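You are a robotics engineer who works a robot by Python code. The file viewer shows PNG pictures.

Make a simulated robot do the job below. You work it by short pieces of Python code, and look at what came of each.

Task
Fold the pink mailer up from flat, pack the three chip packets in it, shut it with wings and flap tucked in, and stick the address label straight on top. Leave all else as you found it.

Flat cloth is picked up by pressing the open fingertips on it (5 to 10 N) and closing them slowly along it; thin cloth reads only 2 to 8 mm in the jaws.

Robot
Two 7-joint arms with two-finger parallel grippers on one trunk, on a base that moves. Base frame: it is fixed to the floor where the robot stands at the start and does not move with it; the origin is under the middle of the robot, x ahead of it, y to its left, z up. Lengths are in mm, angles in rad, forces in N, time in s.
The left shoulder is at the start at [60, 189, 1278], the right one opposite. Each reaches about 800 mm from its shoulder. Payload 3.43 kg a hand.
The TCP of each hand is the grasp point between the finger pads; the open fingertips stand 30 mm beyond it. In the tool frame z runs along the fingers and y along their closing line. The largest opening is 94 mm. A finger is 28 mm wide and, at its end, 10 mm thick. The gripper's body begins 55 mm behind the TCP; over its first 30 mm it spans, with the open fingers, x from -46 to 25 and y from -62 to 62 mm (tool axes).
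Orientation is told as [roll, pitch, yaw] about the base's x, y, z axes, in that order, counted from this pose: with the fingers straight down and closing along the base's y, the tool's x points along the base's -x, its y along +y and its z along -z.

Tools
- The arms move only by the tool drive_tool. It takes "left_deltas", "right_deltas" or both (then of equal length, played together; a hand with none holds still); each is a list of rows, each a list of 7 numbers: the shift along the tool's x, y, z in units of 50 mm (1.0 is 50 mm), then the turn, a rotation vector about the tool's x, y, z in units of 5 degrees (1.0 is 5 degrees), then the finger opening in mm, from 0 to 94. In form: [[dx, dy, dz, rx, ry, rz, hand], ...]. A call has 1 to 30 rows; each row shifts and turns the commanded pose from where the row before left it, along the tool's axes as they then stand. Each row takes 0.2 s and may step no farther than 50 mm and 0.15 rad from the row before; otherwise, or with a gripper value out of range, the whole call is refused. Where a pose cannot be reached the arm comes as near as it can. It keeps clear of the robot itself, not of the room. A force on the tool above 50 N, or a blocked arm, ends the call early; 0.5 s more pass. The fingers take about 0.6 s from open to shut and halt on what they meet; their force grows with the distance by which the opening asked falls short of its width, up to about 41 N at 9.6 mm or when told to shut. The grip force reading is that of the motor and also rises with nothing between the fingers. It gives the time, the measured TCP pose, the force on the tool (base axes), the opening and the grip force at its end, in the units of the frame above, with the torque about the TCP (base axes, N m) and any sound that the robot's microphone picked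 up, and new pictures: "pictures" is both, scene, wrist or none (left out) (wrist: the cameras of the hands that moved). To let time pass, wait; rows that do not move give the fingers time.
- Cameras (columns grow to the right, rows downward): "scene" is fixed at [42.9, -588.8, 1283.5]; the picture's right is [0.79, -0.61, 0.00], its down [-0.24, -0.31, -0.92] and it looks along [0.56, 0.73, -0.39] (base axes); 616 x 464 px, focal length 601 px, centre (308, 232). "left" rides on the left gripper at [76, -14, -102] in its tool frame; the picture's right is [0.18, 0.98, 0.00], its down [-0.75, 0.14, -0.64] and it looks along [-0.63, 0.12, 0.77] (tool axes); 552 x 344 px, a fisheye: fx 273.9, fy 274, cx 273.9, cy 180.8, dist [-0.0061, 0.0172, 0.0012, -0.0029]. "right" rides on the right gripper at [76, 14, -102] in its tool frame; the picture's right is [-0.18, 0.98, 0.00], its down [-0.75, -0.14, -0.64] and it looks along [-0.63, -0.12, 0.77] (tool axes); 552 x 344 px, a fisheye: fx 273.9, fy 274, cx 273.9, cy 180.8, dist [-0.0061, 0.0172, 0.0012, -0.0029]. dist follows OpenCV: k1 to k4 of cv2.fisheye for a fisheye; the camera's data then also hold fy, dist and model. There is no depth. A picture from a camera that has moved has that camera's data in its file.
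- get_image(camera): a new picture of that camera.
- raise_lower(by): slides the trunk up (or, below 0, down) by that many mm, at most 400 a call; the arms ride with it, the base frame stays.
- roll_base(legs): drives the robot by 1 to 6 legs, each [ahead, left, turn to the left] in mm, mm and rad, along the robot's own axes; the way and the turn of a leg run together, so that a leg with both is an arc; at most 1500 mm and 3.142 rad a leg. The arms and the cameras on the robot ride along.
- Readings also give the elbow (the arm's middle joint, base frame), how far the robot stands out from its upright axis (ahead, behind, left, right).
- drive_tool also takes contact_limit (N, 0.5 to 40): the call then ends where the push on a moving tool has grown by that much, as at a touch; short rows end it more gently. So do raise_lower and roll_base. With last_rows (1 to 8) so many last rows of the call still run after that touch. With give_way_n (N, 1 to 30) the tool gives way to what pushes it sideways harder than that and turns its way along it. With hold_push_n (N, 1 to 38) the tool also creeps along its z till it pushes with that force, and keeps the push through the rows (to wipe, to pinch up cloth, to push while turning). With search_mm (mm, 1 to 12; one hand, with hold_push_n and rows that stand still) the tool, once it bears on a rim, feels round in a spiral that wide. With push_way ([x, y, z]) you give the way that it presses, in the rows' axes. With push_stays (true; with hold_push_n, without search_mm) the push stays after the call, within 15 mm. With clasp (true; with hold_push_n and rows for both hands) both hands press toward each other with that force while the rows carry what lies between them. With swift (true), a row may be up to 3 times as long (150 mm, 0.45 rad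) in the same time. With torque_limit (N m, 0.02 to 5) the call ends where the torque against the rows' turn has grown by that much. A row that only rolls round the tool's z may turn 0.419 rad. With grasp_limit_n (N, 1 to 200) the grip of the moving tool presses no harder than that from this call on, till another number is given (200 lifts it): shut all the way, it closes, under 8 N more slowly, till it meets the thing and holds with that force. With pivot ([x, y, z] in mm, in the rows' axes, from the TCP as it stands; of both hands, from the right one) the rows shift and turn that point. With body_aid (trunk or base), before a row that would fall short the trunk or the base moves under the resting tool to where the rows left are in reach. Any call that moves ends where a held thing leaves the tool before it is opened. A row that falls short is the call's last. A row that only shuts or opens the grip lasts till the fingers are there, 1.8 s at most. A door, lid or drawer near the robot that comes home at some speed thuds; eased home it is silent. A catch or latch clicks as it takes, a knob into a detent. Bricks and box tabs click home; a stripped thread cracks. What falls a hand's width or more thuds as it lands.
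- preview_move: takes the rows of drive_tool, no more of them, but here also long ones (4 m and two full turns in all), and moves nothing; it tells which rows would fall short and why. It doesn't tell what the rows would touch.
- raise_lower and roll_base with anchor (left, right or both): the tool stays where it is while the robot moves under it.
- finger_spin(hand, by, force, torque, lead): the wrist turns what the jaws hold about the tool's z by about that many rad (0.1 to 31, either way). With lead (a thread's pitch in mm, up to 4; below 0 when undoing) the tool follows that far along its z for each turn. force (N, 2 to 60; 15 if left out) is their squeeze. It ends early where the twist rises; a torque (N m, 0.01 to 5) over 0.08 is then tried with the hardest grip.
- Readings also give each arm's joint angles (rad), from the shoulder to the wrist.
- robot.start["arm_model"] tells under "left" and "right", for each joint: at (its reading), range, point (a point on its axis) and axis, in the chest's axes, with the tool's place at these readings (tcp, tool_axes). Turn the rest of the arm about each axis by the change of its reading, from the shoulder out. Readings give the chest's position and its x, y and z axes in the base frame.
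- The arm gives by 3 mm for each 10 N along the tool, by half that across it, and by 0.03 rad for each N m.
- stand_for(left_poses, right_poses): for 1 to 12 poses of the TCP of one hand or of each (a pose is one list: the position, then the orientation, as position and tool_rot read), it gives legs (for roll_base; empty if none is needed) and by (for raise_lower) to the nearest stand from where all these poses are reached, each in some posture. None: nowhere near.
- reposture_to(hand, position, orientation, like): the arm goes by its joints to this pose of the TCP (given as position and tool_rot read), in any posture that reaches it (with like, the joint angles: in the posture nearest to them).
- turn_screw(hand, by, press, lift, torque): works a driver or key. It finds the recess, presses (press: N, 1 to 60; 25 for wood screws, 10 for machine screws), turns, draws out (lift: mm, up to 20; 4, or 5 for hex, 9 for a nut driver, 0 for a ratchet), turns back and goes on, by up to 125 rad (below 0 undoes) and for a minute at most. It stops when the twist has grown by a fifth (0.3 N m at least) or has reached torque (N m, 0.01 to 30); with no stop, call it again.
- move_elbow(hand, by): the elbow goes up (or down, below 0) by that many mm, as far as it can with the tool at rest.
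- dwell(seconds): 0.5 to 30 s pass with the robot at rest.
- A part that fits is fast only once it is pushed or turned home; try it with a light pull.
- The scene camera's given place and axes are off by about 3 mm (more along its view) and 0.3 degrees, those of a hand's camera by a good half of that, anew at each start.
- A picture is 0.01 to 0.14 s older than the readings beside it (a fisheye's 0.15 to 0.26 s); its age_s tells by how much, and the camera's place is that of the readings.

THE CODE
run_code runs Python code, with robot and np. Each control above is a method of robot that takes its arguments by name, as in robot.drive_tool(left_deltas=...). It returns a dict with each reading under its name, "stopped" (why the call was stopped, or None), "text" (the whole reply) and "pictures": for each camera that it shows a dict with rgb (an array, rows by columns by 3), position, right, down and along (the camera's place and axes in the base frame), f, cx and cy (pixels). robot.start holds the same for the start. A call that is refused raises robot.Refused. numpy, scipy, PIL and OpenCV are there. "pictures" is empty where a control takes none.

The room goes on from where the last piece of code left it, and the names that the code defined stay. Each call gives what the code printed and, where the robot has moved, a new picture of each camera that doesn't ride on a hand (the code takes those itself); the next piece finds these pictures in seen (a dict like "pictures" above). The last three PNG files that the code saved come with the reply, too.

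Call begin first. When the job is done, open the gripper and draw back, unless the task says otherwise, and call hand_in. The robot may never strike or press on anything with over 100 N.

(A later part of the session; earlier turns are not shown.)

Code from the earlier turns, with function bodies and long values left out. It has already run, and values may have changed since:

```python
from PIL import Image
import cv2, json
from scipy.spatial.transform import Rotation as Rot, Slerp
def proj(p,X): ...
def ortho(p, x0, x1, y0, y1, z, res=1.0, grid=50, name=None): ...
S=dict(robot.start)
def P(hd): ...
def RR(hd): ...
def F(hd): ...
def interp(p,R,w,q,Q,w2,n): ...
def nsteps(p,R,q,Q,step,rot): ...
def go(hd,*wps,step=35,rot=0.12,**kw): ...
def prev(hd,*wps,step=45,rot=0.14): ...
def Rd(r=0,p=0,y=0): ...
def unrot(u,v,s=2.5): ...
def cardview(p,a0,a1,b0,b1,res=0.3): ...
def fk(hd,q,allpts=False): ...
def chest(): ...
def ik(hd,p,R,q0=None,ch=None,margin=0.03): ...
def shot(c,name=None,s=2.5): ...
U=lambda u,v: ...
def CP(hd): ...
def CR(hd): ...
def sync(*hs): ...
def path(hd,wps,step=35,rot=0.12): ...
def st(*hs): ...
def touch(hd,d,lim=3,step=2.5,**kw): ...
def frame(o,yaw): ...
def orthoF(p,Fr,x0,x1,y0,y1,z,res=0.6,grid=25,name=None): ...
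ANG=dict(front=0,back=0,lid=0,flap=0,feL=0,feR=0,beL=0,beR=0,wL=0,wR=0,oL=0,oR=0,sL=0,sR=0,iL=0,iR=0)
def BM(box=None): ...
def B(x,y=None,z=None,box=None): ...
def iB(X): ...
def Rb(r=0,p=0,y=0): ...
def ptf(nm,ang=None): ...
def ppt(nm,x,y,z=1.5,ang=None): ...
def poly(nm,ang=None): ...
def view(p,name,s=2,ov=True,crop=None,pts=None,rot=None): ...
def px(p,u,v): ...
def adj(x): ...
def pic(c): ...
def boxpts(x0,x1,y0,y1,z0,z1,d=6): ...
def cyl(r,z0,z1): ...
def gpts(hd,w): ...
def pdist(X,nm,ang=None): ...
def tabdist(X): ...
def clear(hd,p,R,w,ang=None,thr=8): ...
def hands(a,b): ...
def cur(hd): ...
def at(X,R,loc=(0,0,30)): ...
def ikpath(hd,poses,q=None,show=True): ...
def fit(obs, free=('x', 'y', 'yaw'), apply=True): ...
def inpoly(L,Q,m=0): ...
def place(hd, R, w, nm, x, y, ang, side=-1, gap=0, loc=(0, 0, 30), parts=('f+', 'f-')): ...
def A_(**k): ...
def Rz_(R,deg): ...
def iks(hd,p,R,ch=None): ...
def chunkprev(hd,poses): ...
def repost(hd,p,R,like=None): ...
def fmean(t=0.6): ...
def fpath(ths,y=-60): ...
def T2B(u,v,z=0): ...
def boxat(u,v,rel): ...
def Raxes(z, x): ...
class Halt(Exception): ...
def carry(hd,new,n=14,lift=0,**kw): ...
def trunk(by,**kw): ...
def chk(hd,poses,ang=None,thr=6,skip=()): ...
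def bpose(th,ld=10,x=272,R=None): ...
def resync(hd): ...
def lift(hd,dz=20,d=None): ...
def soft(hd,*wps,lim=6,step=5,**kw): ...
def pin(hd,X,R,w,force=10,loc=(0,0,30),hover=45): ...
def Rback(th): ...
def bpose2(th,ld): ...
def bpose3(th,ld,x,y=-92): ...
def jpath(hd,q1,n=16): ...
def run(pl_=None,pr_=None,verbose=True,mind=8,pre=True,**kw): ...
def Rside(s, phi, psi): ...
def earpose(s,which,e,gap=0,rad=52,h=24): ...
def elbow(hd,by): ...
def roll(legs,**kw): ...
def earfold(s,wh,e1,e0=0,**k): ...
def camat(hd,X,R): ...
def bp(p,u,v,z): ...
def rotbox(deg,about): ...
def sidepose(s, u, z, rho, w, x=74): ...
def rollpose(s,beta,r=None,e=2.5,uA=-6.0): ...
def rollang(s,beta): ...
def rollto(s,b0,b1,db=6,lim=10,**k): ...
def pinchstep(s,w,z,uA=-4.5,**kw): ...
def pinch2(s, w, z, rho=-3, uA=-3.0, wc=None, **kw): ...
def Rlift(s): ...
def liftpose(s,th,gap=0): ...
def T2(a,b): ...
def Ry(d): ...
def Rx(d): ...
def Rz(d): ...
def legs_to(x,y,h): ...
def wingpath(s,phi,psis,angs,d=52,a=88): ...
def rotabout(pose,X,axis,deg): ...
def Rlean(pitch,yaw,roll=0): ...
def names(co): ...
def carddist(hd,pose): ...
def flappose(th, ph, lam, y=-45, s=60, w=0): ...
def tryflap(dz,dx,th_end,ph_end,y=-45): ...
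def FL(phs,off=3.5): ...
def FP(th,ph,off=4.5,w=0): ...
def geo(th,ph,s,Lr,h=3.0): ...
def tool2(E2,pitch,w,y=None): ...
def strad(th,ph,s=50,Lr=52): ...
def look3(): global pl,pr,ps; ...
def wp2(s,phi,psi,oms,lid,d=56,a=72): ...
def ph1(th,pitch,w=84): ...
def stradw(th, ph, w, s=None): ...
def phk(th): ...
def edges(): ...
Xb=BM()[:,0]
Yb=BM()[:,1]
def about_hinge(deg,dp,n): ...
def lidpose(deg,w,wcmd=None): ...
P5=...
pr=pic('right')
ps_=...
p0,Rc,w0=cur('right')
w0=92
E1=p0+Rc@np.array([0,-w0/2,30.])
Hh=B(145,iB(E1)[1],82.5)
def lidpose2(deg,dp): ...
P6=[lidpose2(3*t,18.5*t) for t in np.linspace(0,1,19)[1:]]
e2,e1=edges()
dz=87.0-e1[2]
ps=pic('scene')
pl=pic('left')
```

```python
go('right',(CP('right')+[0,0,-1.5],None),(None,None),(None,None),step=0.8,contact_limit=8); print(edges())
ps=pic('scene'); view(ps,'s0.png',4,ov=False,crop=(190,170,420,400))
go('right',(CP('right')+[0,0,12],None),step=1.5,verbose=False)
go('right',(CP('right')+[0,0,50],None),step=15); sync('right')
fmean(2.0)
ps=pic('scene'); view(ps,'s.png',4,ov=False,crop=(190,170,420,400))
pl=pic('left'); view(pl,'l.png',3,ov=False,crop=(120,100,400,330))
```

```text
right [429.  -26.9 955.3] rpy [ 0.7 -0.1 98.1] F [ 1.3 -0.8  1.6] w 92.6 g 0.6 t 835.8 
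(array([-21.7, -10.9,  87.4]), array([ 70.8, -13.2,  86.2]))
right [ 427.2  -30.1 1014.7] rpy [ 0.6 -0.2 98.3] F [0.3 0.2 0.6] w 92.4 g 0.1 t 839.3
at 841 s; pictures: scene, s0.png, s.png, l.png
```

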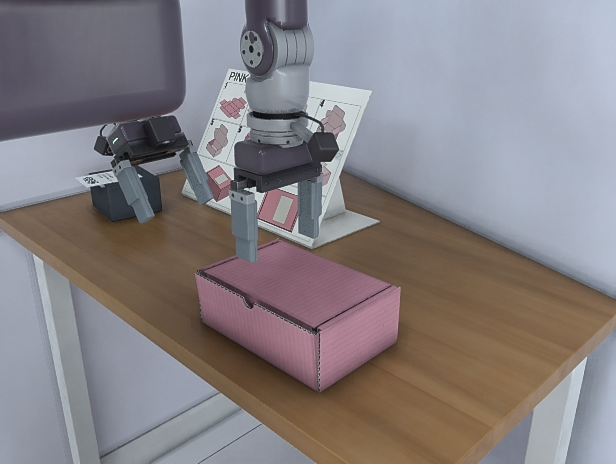

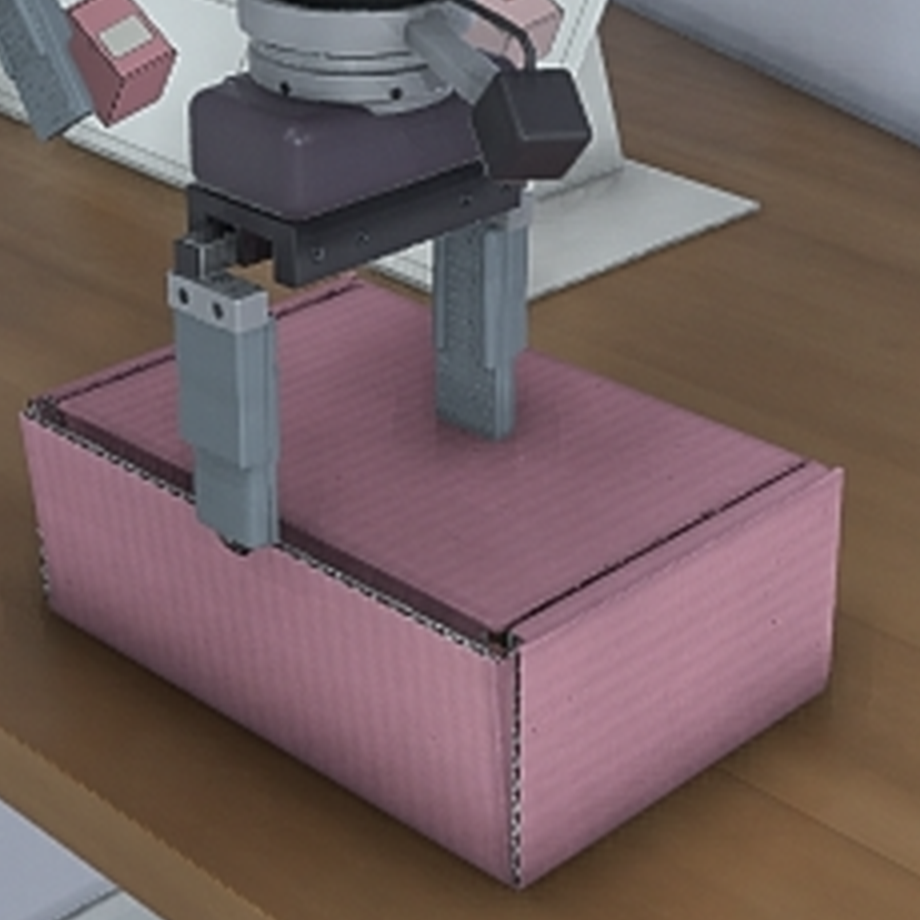

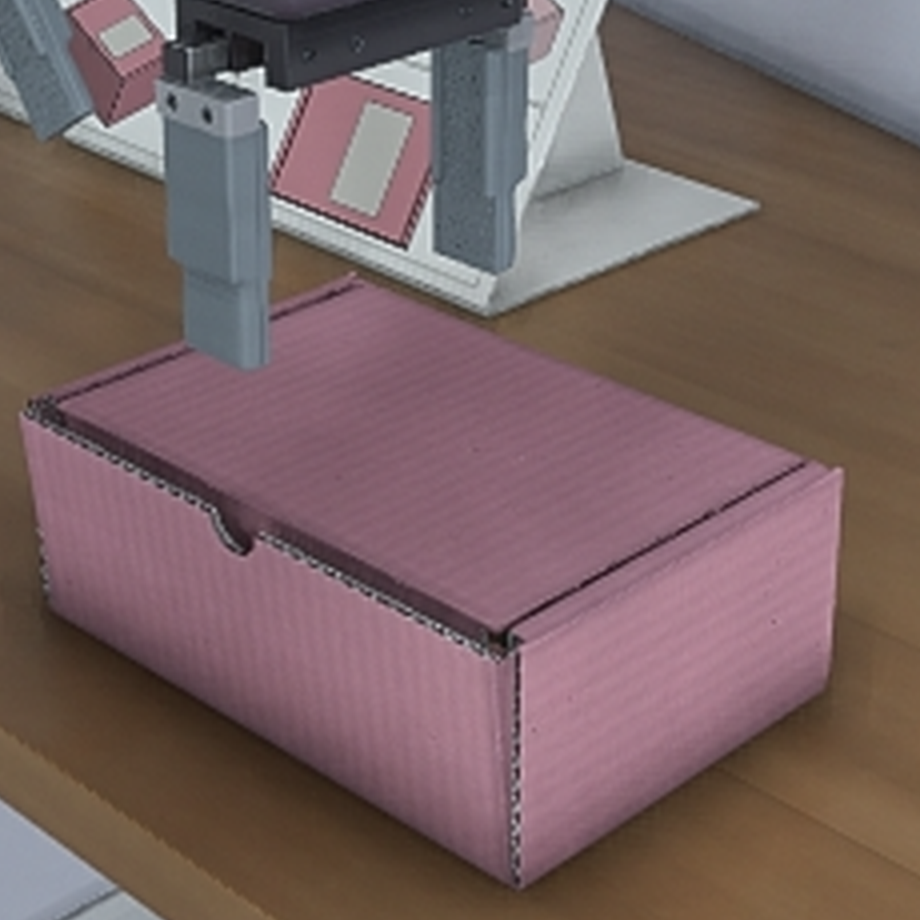

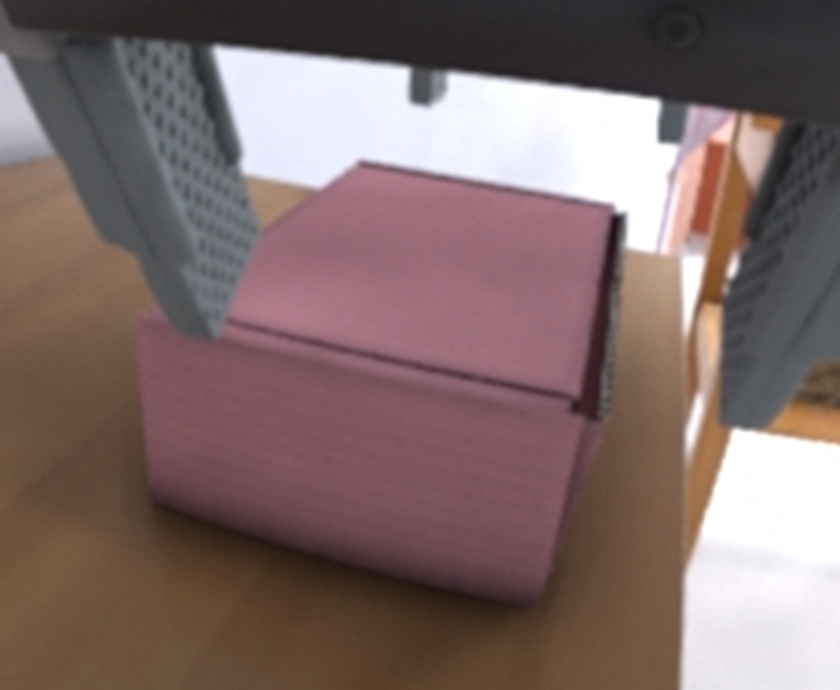

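```python
ANG.update(lid=90,flap=90,front=85,wL=95,wR=93)
fit([(ps,518,887,'base',0,-114,0),(ps,48,610,'base',0,114,0),(ps,826,685,'base',148,-114,0),(ps,843,468,'oR',150,-195,0),(ps,512,648,'oR',-2,-195,0),(ps,352,271,'oL',150,195,0),(ps,503,657,'front',-81,-111),(ps,24,412,'front',-81,111)],free=('x','y','yaw','front'))
go('right',(B(-20,-120,200),Rlean(0,90),0),verbose=False)
ps_=path('left',[(np.array([470,290,1060]),Rd(0,-5,-10),94),(np.array([540,320,1050]),Rd(0,-22,7),94)])
print(min(carddist('left',x) for x in ps_)); run(ps_,None)
pl=pic('left'); view(pl,'l.png',2,ov=False)
```

```text
fit [389.6 -20.2] 8.5 {'front': 85.9} res [0.3 1.1 1.6 0.9 2.8 1.4 2.6 1.2]
157
left [ 540.4  318.1 1048.7] rpy [  0.  -21.8   6.8] F [ 0.2 -0.4  0.5] w 94.0 g 0.0 t 847.0 
at 847 s; pictures: scene, l.png
```

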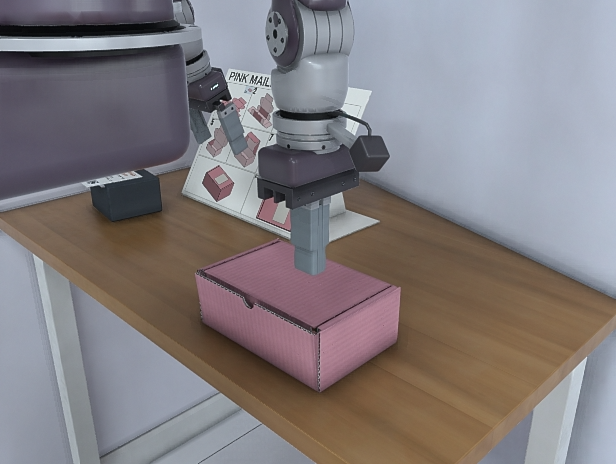

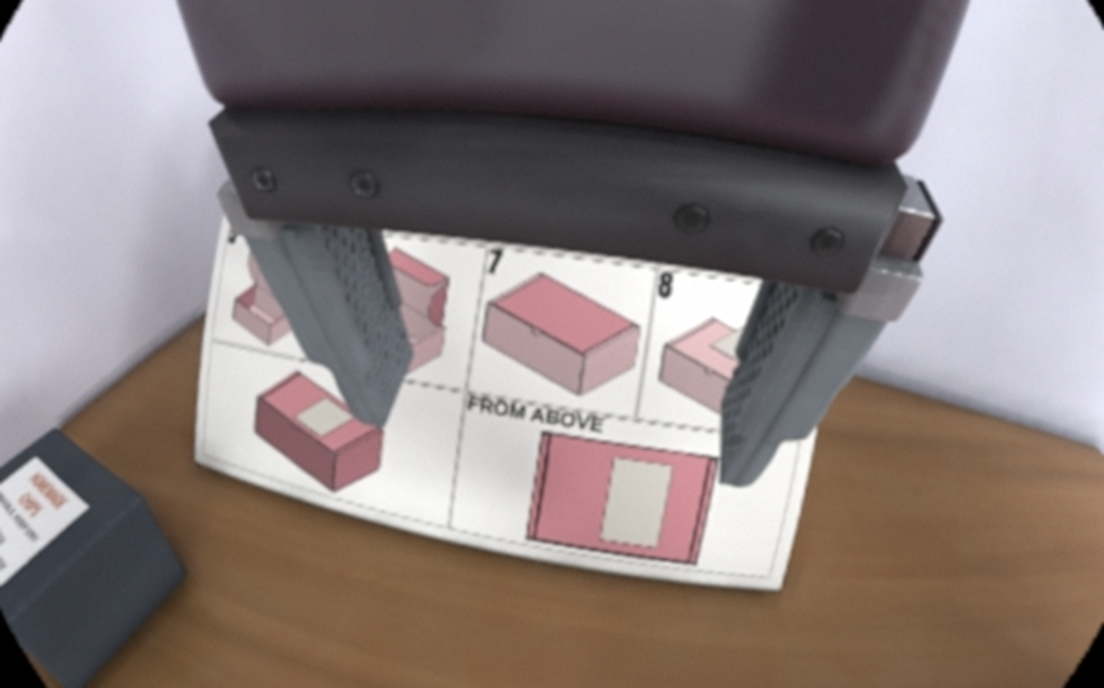

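```python
a=np.array([605.5,610,841]); b=np.array([653.5,189,841]); t=np.array([756,627,1100.7])
e1=(b-a)/np.linalg.norm(b-a); e2=t-a; e2-=e1*(e2@e1); e2/=np.linalg.norm(e2)
def cview(p,a0,a1,b0,b1,res=0.25):
    AA,BB=np.meshgrid(np.arange(a0,a1,res),np.arange(b1,b0,-res))
    X=a+AA[...,None]*e1+BB[...,None]*e2
    uv=proj(p,X).astype(np.float32); return cv2.remap(p['rgb'],uv[...,0],uv[...,1],cv2.INTER_CUBIC)
go('left',(np.array([575,285,1000]),Rd(0,-25,7),94)); print(carddist('left',cur('left')))
pl=pic('left'); Image.fromarray(cview(pl,200,430,-5,190)).save('c.png'); view(pl,'l.png',2,ov=False);
```

```text
left [ 576.6  283.9 1000.1] rpy [  0.1 -25.1   7.1] F [-0.3 -0.3 -0.6] w 94.0 g 0.1 t 848.4 
105
at 848 s; pictures: scene, c.png, l.png
```

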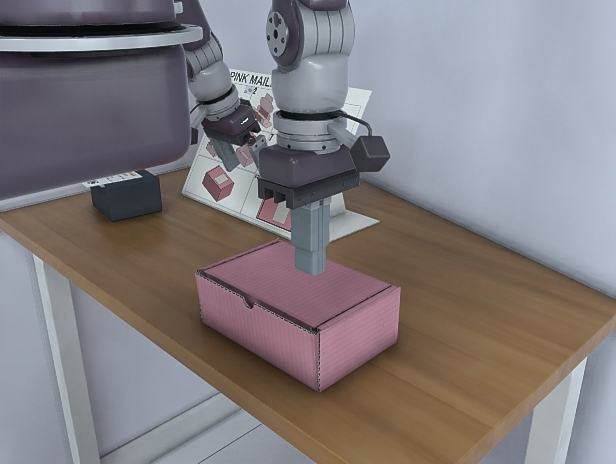

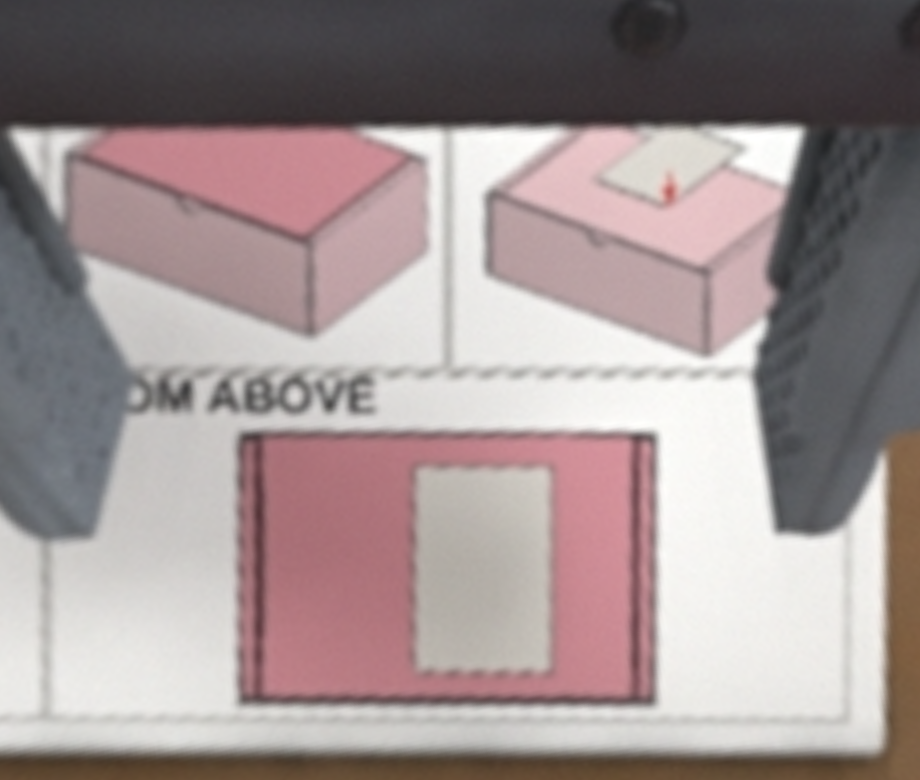

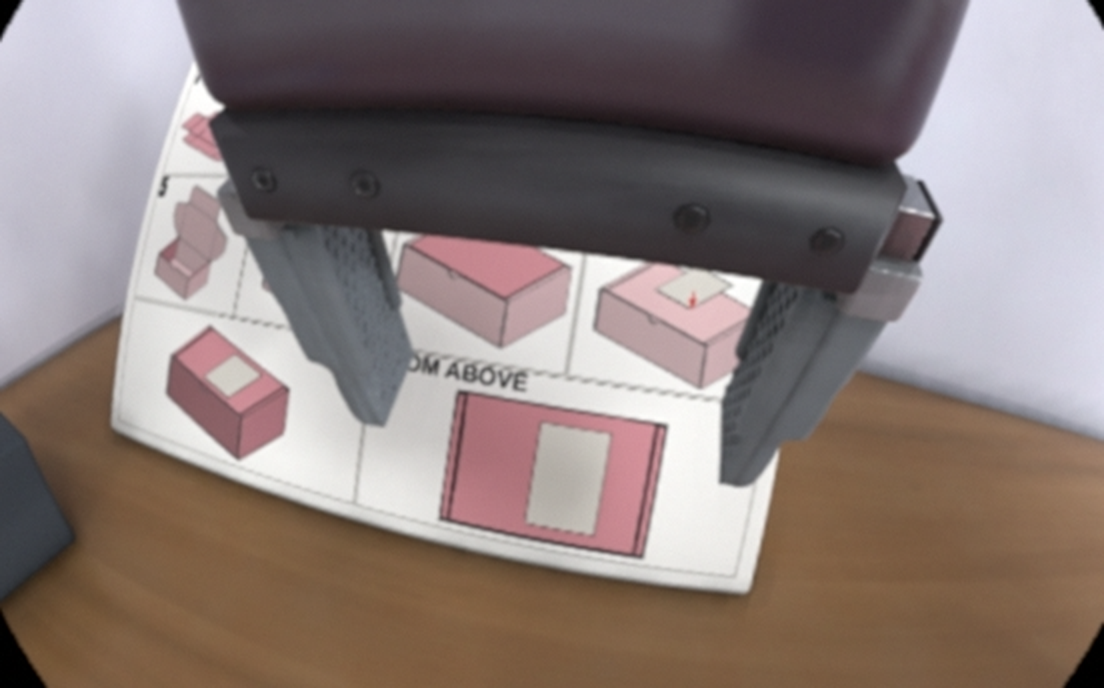

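```python
Xb=BM()[:,0]; Yb=BM()[:,1]
Rk=Rlean(3,-90,-15); pk=B(149.5+14+12,0,86)
psl=path('left',[(np.array([520,250,1060]),Rd(0,-10,-30),0),(pk+BM()@[5,45,110],Rk,0),(pk,Rk,0)],step=30)
Rf_=Rlean(0,90,15); pf=B(-8-14-10,-8,94)
psr=path('right',[(pf+BM()@[0,-20,70],Rf_,0),(pf,Rf_,0)],step=25)
chk('left',psl,thr=8); chk('right',psr,thr=8); print(min(carddist('left',x) for x in psl), hands(psl[-1],psr[-1]))
run(psl,None); run(None,psr); print(S['left_joint angles'],S['right_joint angles'])
pl=pic('left'); view(pl,'l.png',2); pr=pic('right'); view(pr,'r.png',2);
```

```text
left rows 18 near: []
right rows 7 near: []
115 87
left [563.1   4.  922.1] rpy [ -3.2 -14.8 -80.8] F [ 0.4  0.7 -0.7] w 0.0 g 9.1 t 852.4 
right [358.3 -35.8 932.9] rpy [  0.3 -15.   98.7] F [-0.8  0.4 -0.6] w 0.0 g 32.3 t 854.3 
[-0.302, 1.292, 0.464, 0.888, 0.543, 0.524, -1.714] [-0.489, 0.684, 1.194, 1.34, -0.89, -0.304, -0.232]
at 854 s; pictures: scene, l.png, r.png
```

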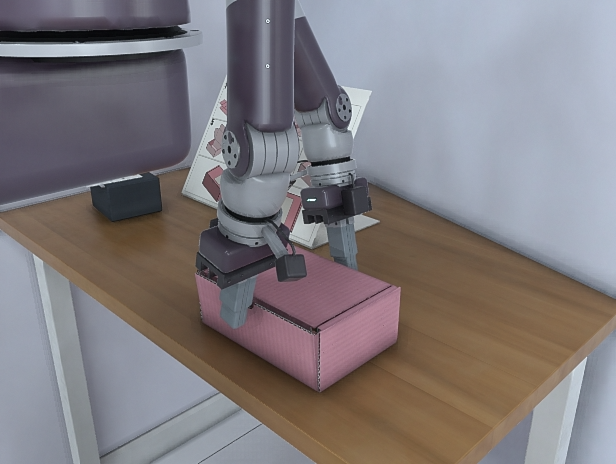

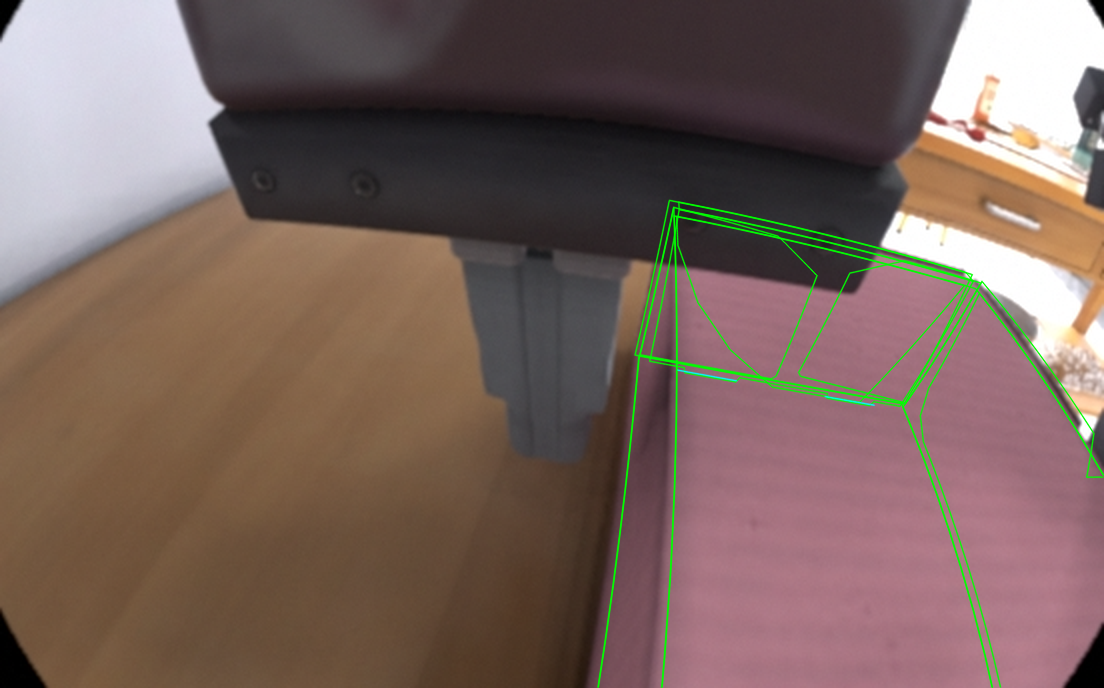

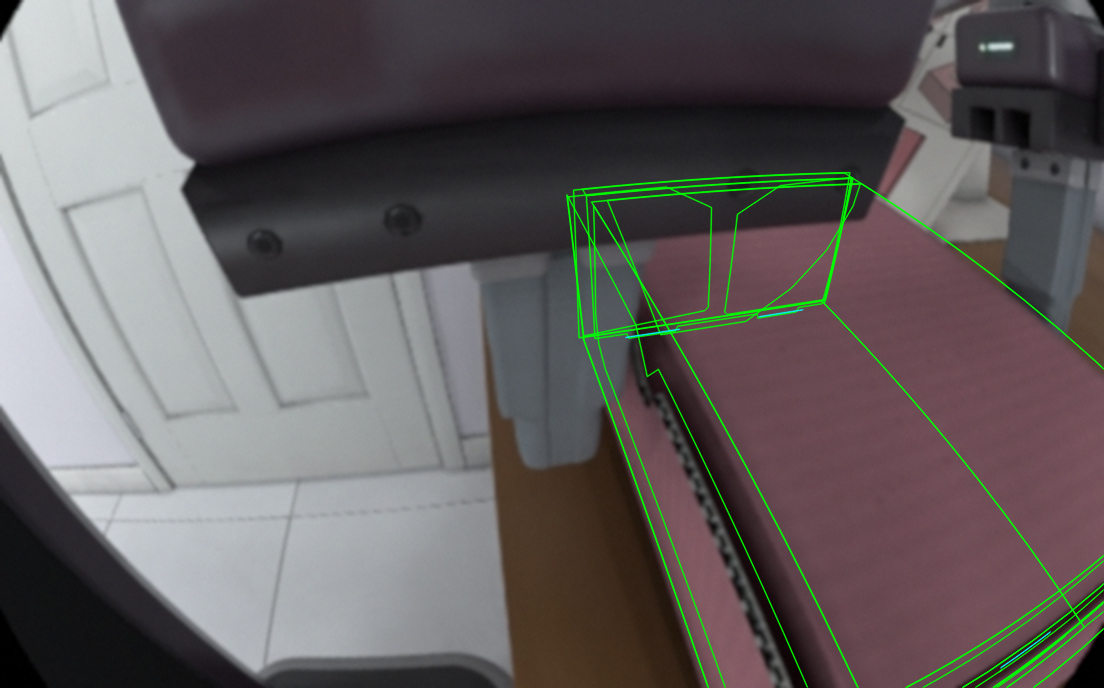

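```python
go('right',(CP('right')+Xb*36,None),step=2,contact_limit=5); st('left')
pr=pic('right'); view(pr,'r0.png',2,ov=False)
go('right',(CP('right')-Xb*18,None),step=3,verbose=False); sync('right')
pr=pic('right'); view(pr,'r.png',2,ov=False)
ps=pic('scene'); view(ps,'s.png',4,ov=False,crop=(190,170,420,400));
```

```text
right [393.6 -27.9 935.1] rpy [  0.2 -15.   98.7] F [-1.9 -0.2  0. ] w 0.0 g 32.1 t 858.2 
left [565.3   5.4 923. ] rpy [ -3.  -14.9 -80.8] F [2.2 0.4 0.1] w 0.0 g 8.6 t 858.2
at 860 s; pictures: scene, r0.png, r.png, s.png
```

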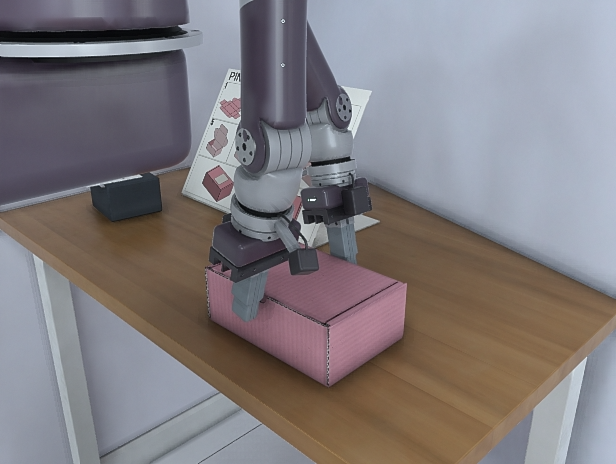

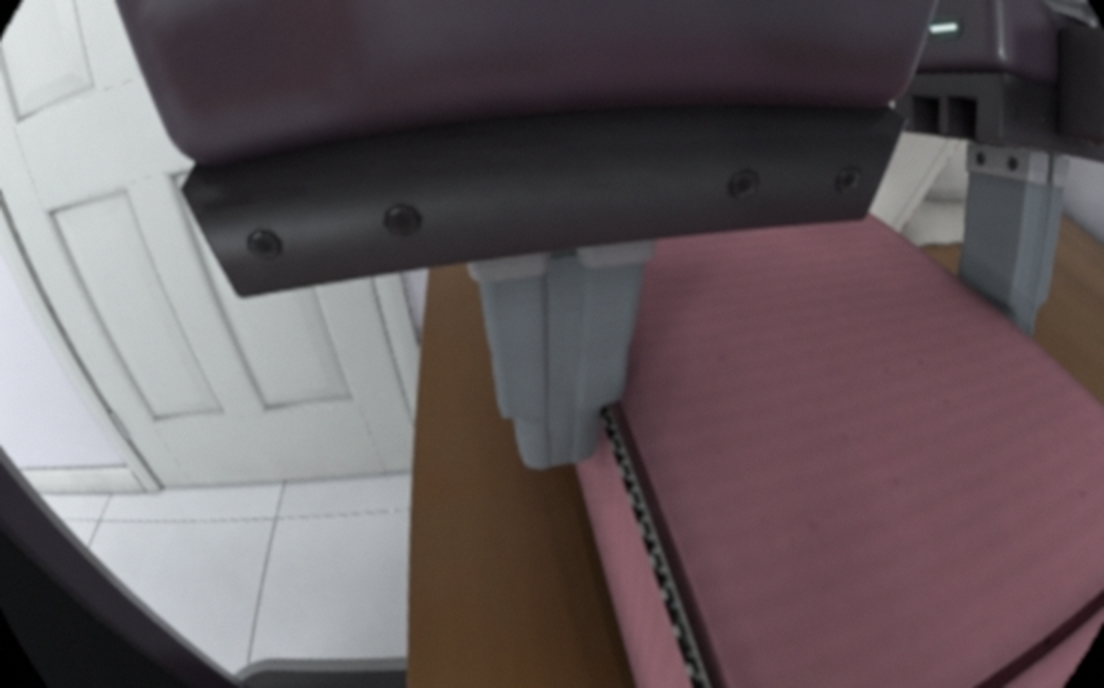

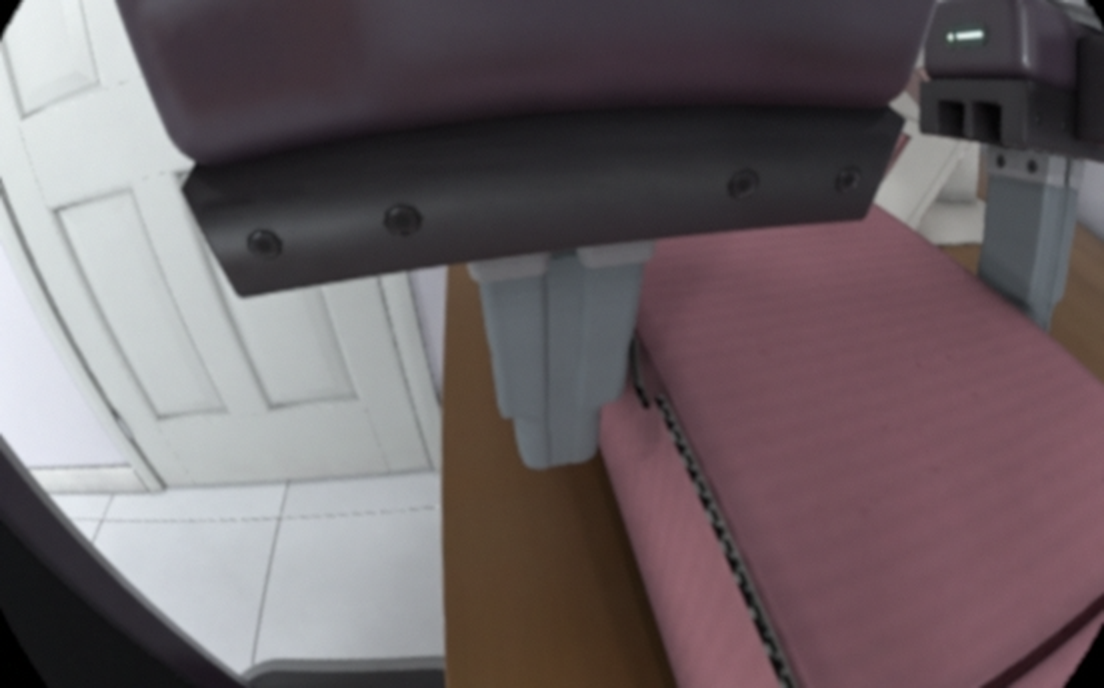

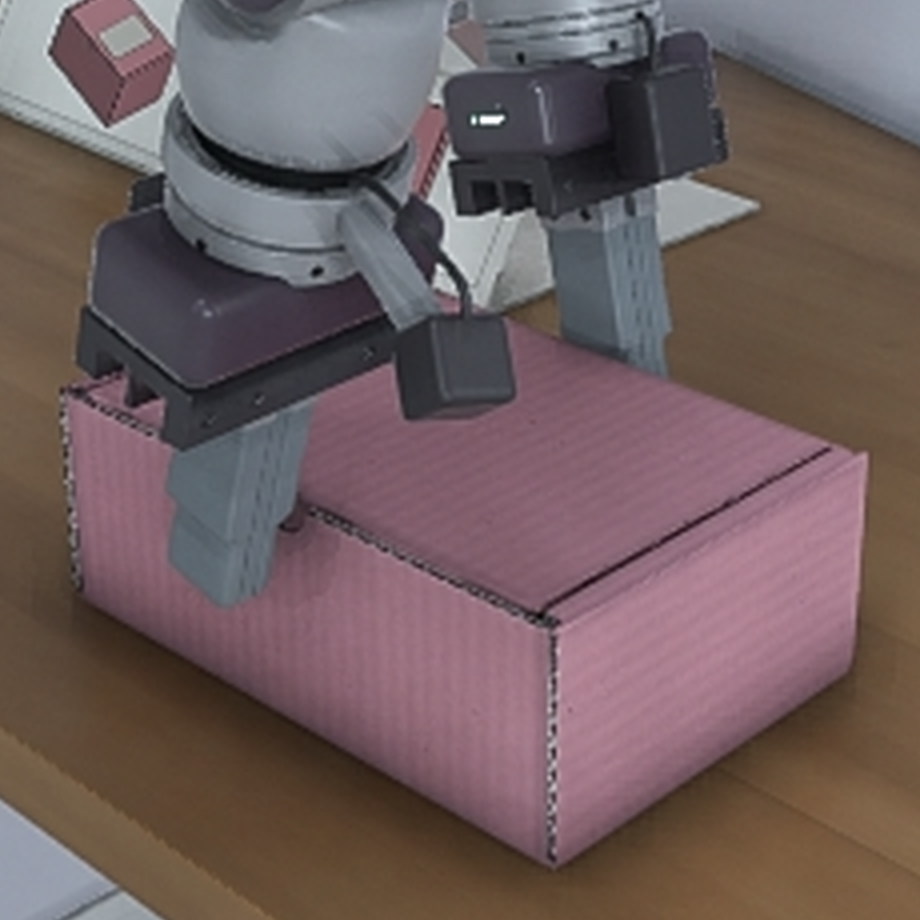

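```python
ANG['front']=89.5
fit([(ps,555,866,'base',0,-114,0),(ps,79,594,'base',0,114,0),(ps,850,668,'base',148,-114,0),(ps,868,453,'oR',150,-195,0),(ps,553,622,'front',-81,-111),(ps,64,390,'front',-81,111)])
go('left',(CP('left')+Xb*18,None),(CP('left')+Xb*18+[0,30,130],None),(np.array([400,260,1080]),Rd(0,0,7),94),verbose=False)
go('right',(CP('right')+[0,-10,110],None),(np.array([380,-300,1100]),Rd(0,0,110),94),verbose=False)
print(S['right_joint angles'],S['left_joint angles'])
ps_=path('right',[(np.array([330,-380,1120]),Rd(0,0,165),94)]); chunkprev('right',ps_); ikpath('right',ps_)
```

```text
fit [403.6 -18.8] 9.4 {} res [0.5 1.1 1.3 1.  1.3 1.4]
[0.41, 0.316, 0.581, 2.244, -1.662, -0.002, -0.545] [0.272, 0.469, 0.583, 1.902, 0.021, 0.187, -0.293]
every row is in reach
right worst 0.0 last q [0.82, 0.39, 0.35, 2.41, -2.35, -0.0, -1.23]
at 867 s; pictures: scene
```

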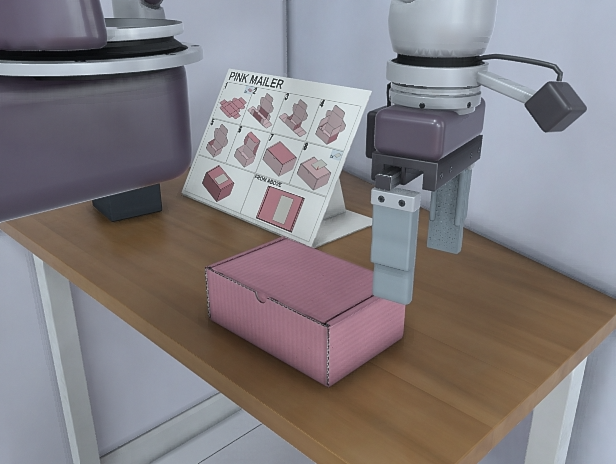

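```python
run(None,ps_,verbose=False)
pr=pic('right'); view(pr,'r.png',2,ov=False)
ortho(pr,-1200,600,-900,900,0,2.0,200,'o.png');
```

```text
at 870 s; pictures: scene, r.png, o.png
```

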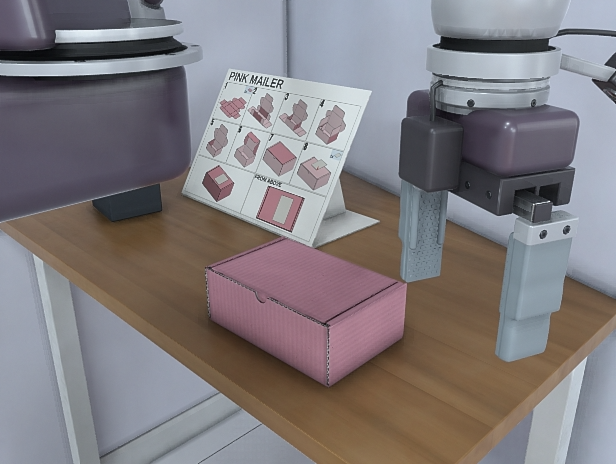

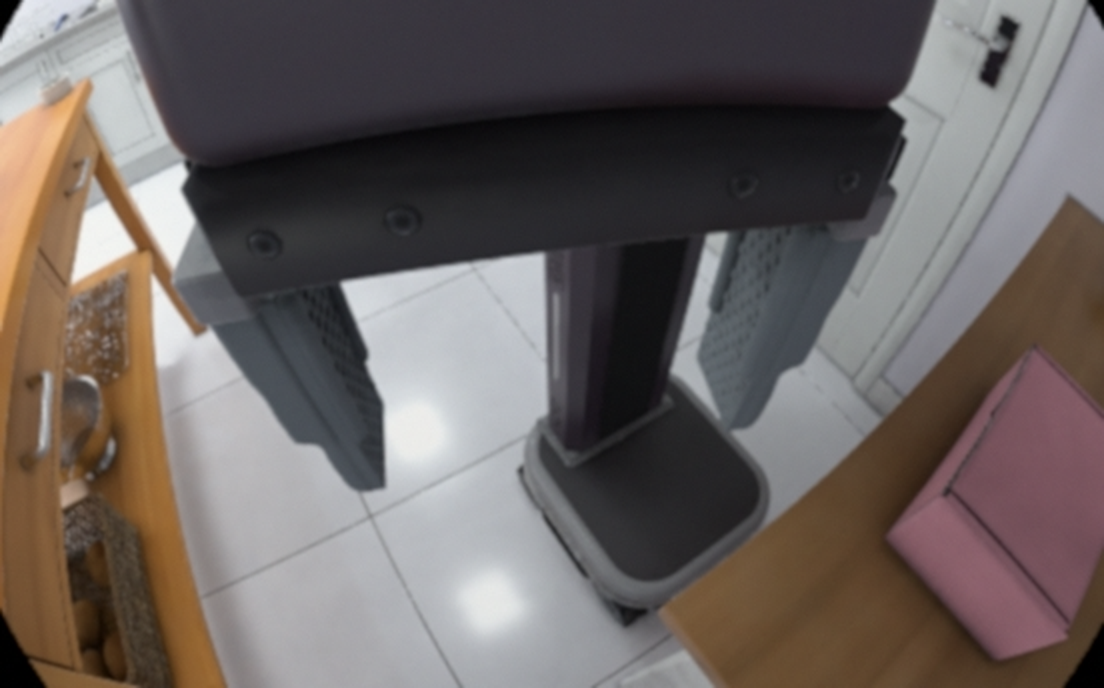

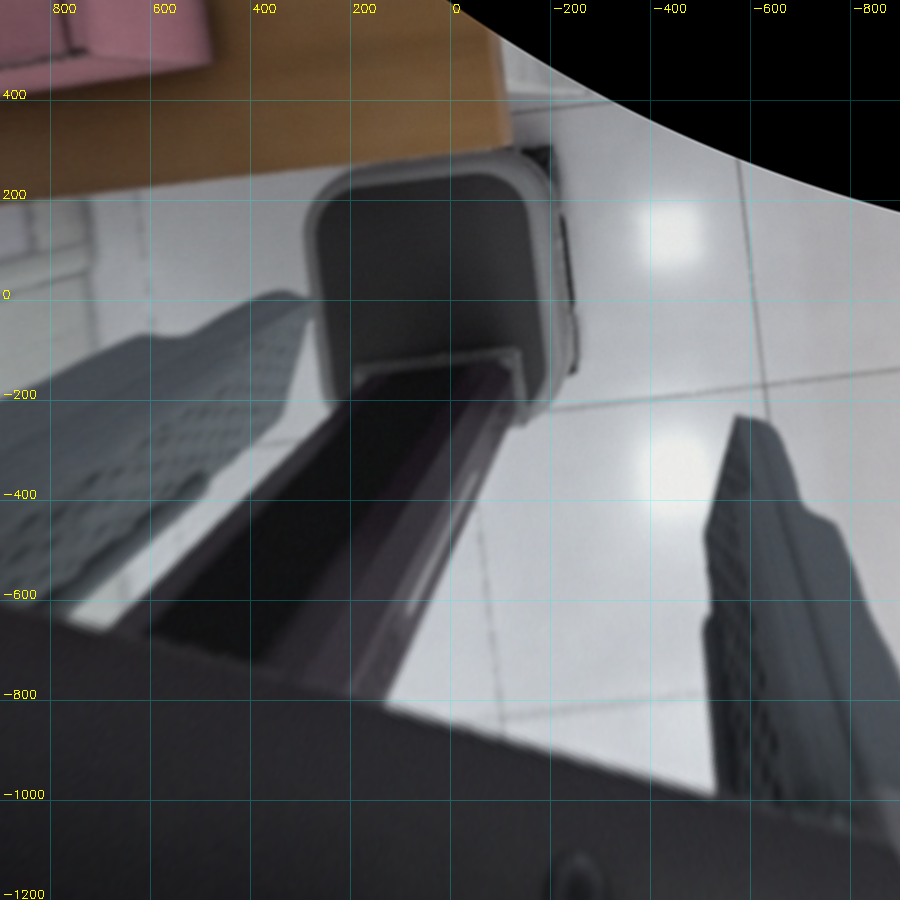

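```python
pH=pr
go('right',(np.array([420,-260,1100]),Rd(0,0,90),0),(np.array([450,-200,1100]),Rd(0,0,20),0),verbose=False)
roll(legs_to(-130,240,7))
go('left',(np.array([400,585,1030]),Rd(0,-8,0),94))
pT=pic('left'); view(pT,'l.png',2,ov=False); print(S['left_elbow'],S['left_joint angles'],S['right_joint angles'])
ortho(pT,360,560,510,700,919,0.2,20,'o.png');
```

```text
Traceback (most recent call last):
  File "code204", line 3, in <module>
    go('right',(np.array([420,-260,1100]),Rd(0,0,90),0),(np.array([450,-200,1100]),Rd(0,0,20),0),verbose=False)
    ~~^^^^^^^^^^^^^^^^^^^^^^^^^^^^^^^^^^^^^^^^^^^^^^^^^^^^^^^^^^^^^^^^^^^^^^^^^^^^^^^^^^^^^^^^^^^^^^^^^^^^^^^^^
  File "code4", line 52, in go
    return run(ps_ if hd=='left' else None, ps_ if hd=='right' else None,**kw)
  File "code55", line 9, in run
    if 'every row is in reach' not in t: raise Halt('preview: '+t)
                                         ^^^^^^^^^^^^^^^^^^^^^^^^^
Halt: preview: right hand would fall short: row 18, 21 (row 18: joint 5 at its end (1 is at the shoulder); short by 6.0 mm and 0.105 rad; another posture of the arm reaches the last pose; with body_aid the robot looks for a place from which the rows are in reach)
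at 870 s; pictures: scene
```

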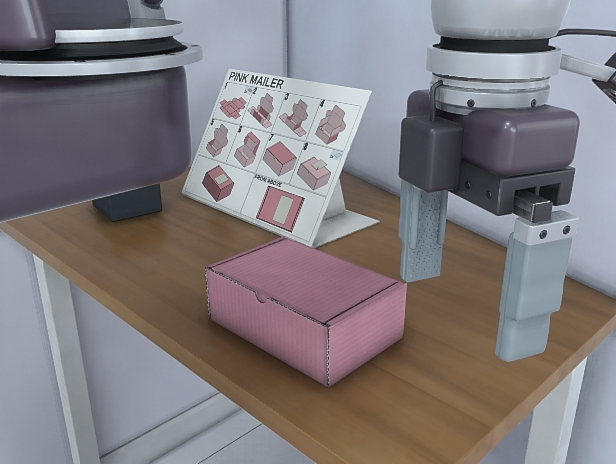

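```python
pt=np.array([480,-220,1120]); Rt=Rd(0,0,20)
q,e_=ik('right',pt,Rt,[0.1,0.5,0.3,1.9,0,0.4,0]); print(S['right_joint angles'],np.round(q,2),e_)
J=jpath('right',q); print(np.round([x[0] for x in J[::3]]).tolist()); chk('right',J,thr=30)
repost('right',pt,Rt,like=q)
go('right',(None,None,0),verbose=False)
roll(legs_to(-130,240,7))
go('left',(np.array([400,585,1030]),Rd(0,-8,0),94))
pT=pic('left'); view(pT,'l.png',2,ov=False); print(S['left_elbow'],S['left_joint angles'],S['right_joint angles'])
ortho(pT,360,560,510,700,919,0.2,20,'o.png');
```

```text
[0.831, 0.337, 0.419, 2.377, -2.33, -0.003, -1.257] [ 0.1  0.5  0.4  2.  -0.   0.3 -0.3] 0.0005586731968010071
[[327.0, -382.0, 1119.0], [372.0, -383.0, 1119.0], [409.0, -369.0, 1120.0], [439.0, -339.0, 1120.0], [463.0, -289.0, 1120.0], [480.0, -220.0, 1120.0]]
right rows 16 near: []
right [ 479.6 -219.1 1120. ] rpy [-0.3  0.1 20.1] F [ 1.   0.4 -0.2] w 94.0 g 0.0 t 873.8 
[0.079, 0.492, 0.272, 2.079, -0.012, 0.295, -0.297]
[-127.4, 239.0, 0.124] [-123.5, 236.5, 1343.6] None
left [ 201.2  551.  1079.7] rpy [0.  0.1 6.9] F [-0.2 -0.1  0.5] w 94.0 g 0.1 t 877.3 
right [ 282.1   70.1 1119. ] rpy [-0.1  0.3 20.1] F [-0.6 -0.5  0.7] w 0.1 g 31.7 t 877.3 
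left [ 396.7  586.5 1027.4] rpy [-0.1 -8.2  0.1] F [-0.5  0.1 -0.1] w 94.0 g 0.1 t 879.0 
[193.3, 528.5, 1433.2] [0.202, 1.002, 0.288, 1.236, 0.101, 0.482, -0.408] [0.079, 0.471, 0.267, 2.086, -0.014, 0.318, -0.295]
at 879 s; pictures: scene, l.png, o.png
```

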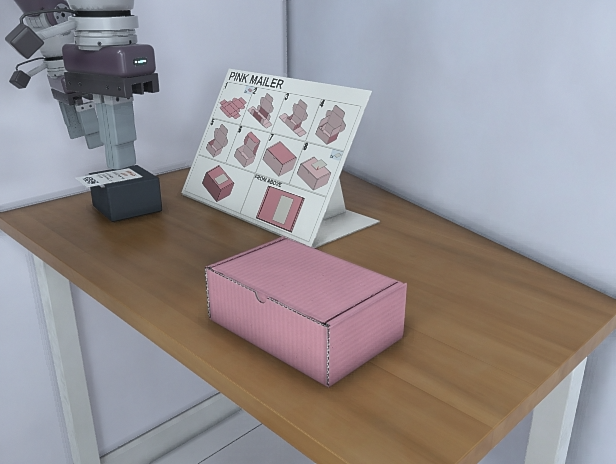

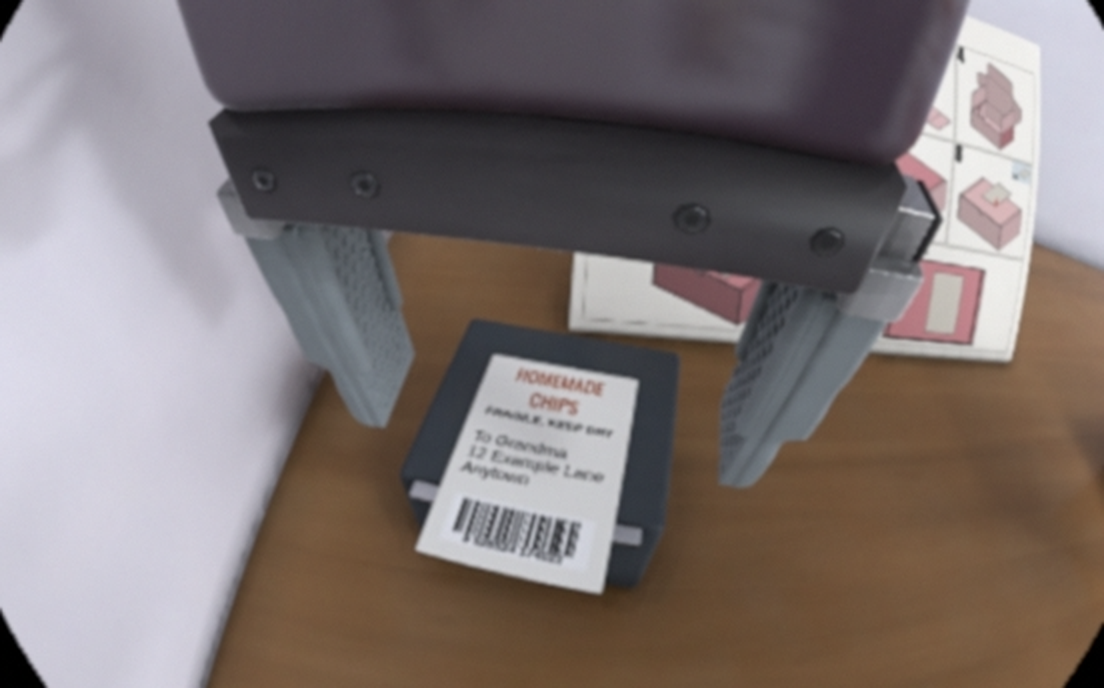

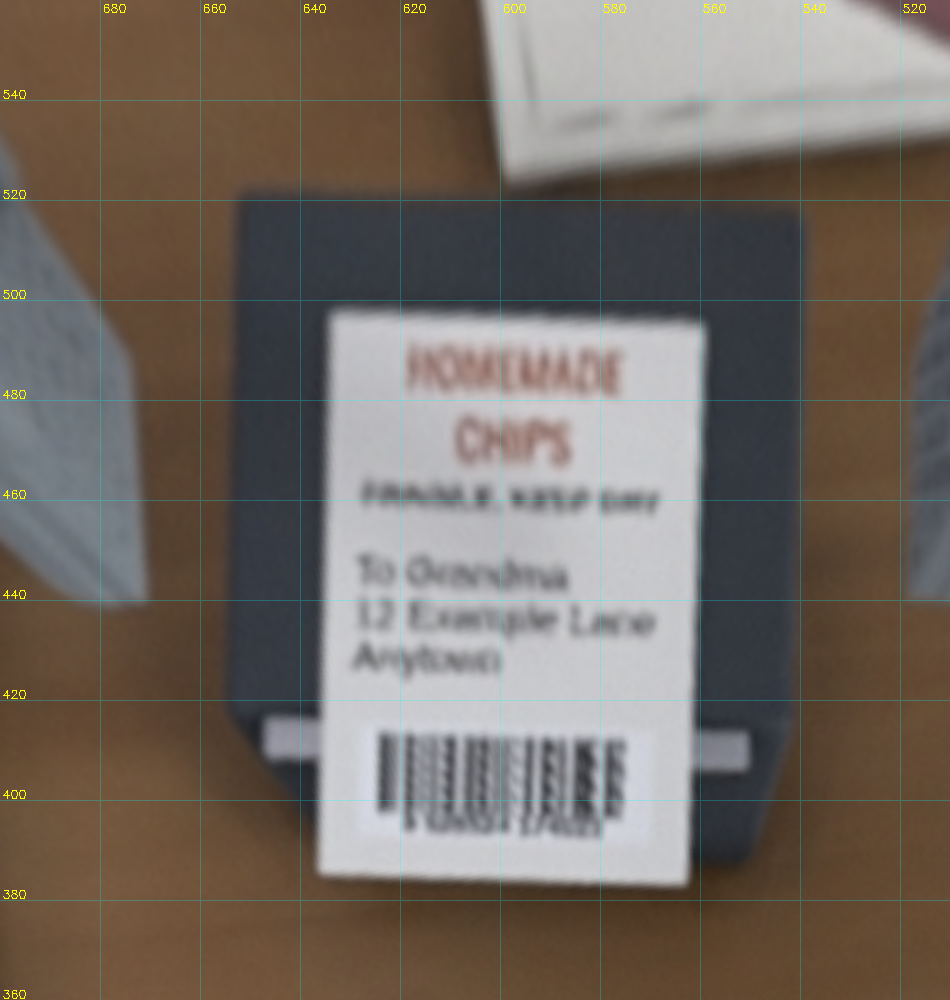

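```python
def Rhor(yaw,down=0): return Rz(yaw)@Ry(-(90-down))@Rd(0,0,90)
Rh=Rhor(-1.6); print(np.round(Rh,2))
ex=Rh[:,2]
edge=np.array([384,599.3,917]); pp=edge+ex*(15-30)
c,C=chest()
for dz in (0,-80,-150):
    ch=(c+[0,0,dz],C)
    print(dz,[np.round(q,2).tolist() for q in iks('left',pp,Rh,ch)])
    print('   pre',[np.round(q,2).tolist() for q in iks('left',pp-ex*50+[0,0,60],Rh,ch)])
```

```text
[[-0. -0.  1.]
 [-1.  0. -0.]
 [-0. -1. -0.]]
0 [[0.48, 1.7, 0.6, 0.78, -0.63, -1.52, 1.61]]
   pre [[0.59, 1.34, 0.87, 1.04, -0.74, -1.65, 1.5]]
-80 [[0.48, 1.3, 0.82, 1.02, -0.63, -1.57, 1.57]]
   pre [[0.59, 0.98, 1.0, 1.28, -0.74, -1.66, 1.49]]
-150 [[0.48, 0.99, 0.93, 1.23, -0.63, -1.57, 1.57]]
   pre [[0.59, 0.69, 1.04, 1.49, -0.74, -1.63, 1.52]]
at 879 s; pictures: none, as the robot has not moved
```

```python
def walldist(hd,pose):
    G=np.concatenate(list(gpts(hd,pose[2]).values()))@pose[1].T+pose[0]
    return round(float((741+(G[:,0]-290)*np.tan(np.radians(7))-G[:,1]).min()))
def lowest(hd,pose):
    G=np.concatenate(list(gpts(hd,pose[2]).values()))@pose[1].T+pose[0]; return round(float(G[:,2].min()))
go('left',(np.array([300,450,1060]),Rd(0,-8,20),24),verbose=False)
pt=np.array([350,470,1030])
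q,e_=ik('left',pt,Rh,[0.3,1.2,0.8,1.1,-0.5,-1.6,1.5]); print(np.round(q,2),e_)
J=jpath('left',q); print(np.round([x[0] for x in J[::3]]).tolist(),[walldist('left',x) for x in J[::3]],[lowest('left',x) for x in J[::3]],min(carddist('left',x) for x in J),min(hands(x,cur('right')) for x in J))
```

```text
[ 0.1  1.1  1.   1.3 -0.2 -1.8  1.5] 0.0004472189896138832
[[297.0, 446.0, 1062.0], [343.0, 442.0, 1025.0], [375.0, 443.0, 1005.0], [389.0, 448.0, 1001.0], [381.0, 458.0, 1011.0], [350.0, 470.0, 1030.0]] [226, 222, 219, 211, 202, 196] [1030, 988, 965, 963, 963, 968] 249 232
at 881 s; pictures: scene
```

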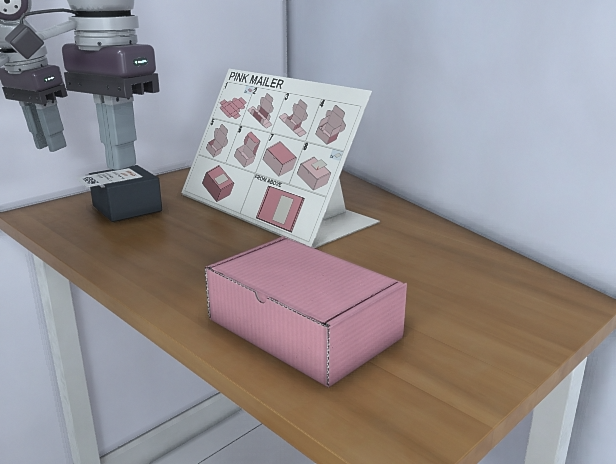

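```python
repost('left',pt,Rh,like=q)
ps_=path('left',[(np.array([318,560,985]),Rh,30),(pp-ex*55+[0,0,25],Rh,30),(pp-ex*55,Rh,30)],step=20)
print(min(walldist('left',x) for x in ps_),min(lowest('left',x) for x in ps_)); ikpath('left',ps_)
run(ps_[:-1],None); soft('left',ps_[-1],lim=5,step=4); print(S['left_joint angles'],S['left_elbow'],S['chest position'])
pl=pic('left'); view(pl,'l.png',2,ov=False,pts=[np.array(x) for x in [(385,636,917),(383,562.5,917),(495.5,559,917),(498,634,917)]]+[P('left')+RR('left')@np.array([sx*14,sy*15,30]) for sx in(1,) for sy in(-1,1)])
ps=pic('scene'); view(ps,'s.png',6,ov=False,crop=(10,130,170,240));
```

```text
left [ 349.9  468.9 1030.2] rpy [-89.7  -0.1  88.2] F [0.4 0.8 0.3] w 23.8 g 0.1 t 883.6 
[0.058, 1.105, 0.941, 1.337, -0.216, -1.801, 1.518]
61 855
left worst 0.0 last q [0.6, 1.64, 0.7, 0.87, -0.75, -1.62, 1.52]
left [313.5 602.8 931. ] rpy [-90.3  -0.1  88.2] F [-0.2  0.5  0.1] w 29.6 g 0.1 t 886.1 
left [313.8 600.9 916.1] rpy [-90.2   0.1  88.2] F [0.2 0.7 0.5] w 29.6 g 0.0 t 887.4 
[0.599, 1.632, 0.717, 0.866, -0.75, -1.628, 1.52] [96.1, 598.1, 1188.8] [-124.2, 240.4, 1334.2]
at 887 s; pictures: scene, l.png, s.png
```

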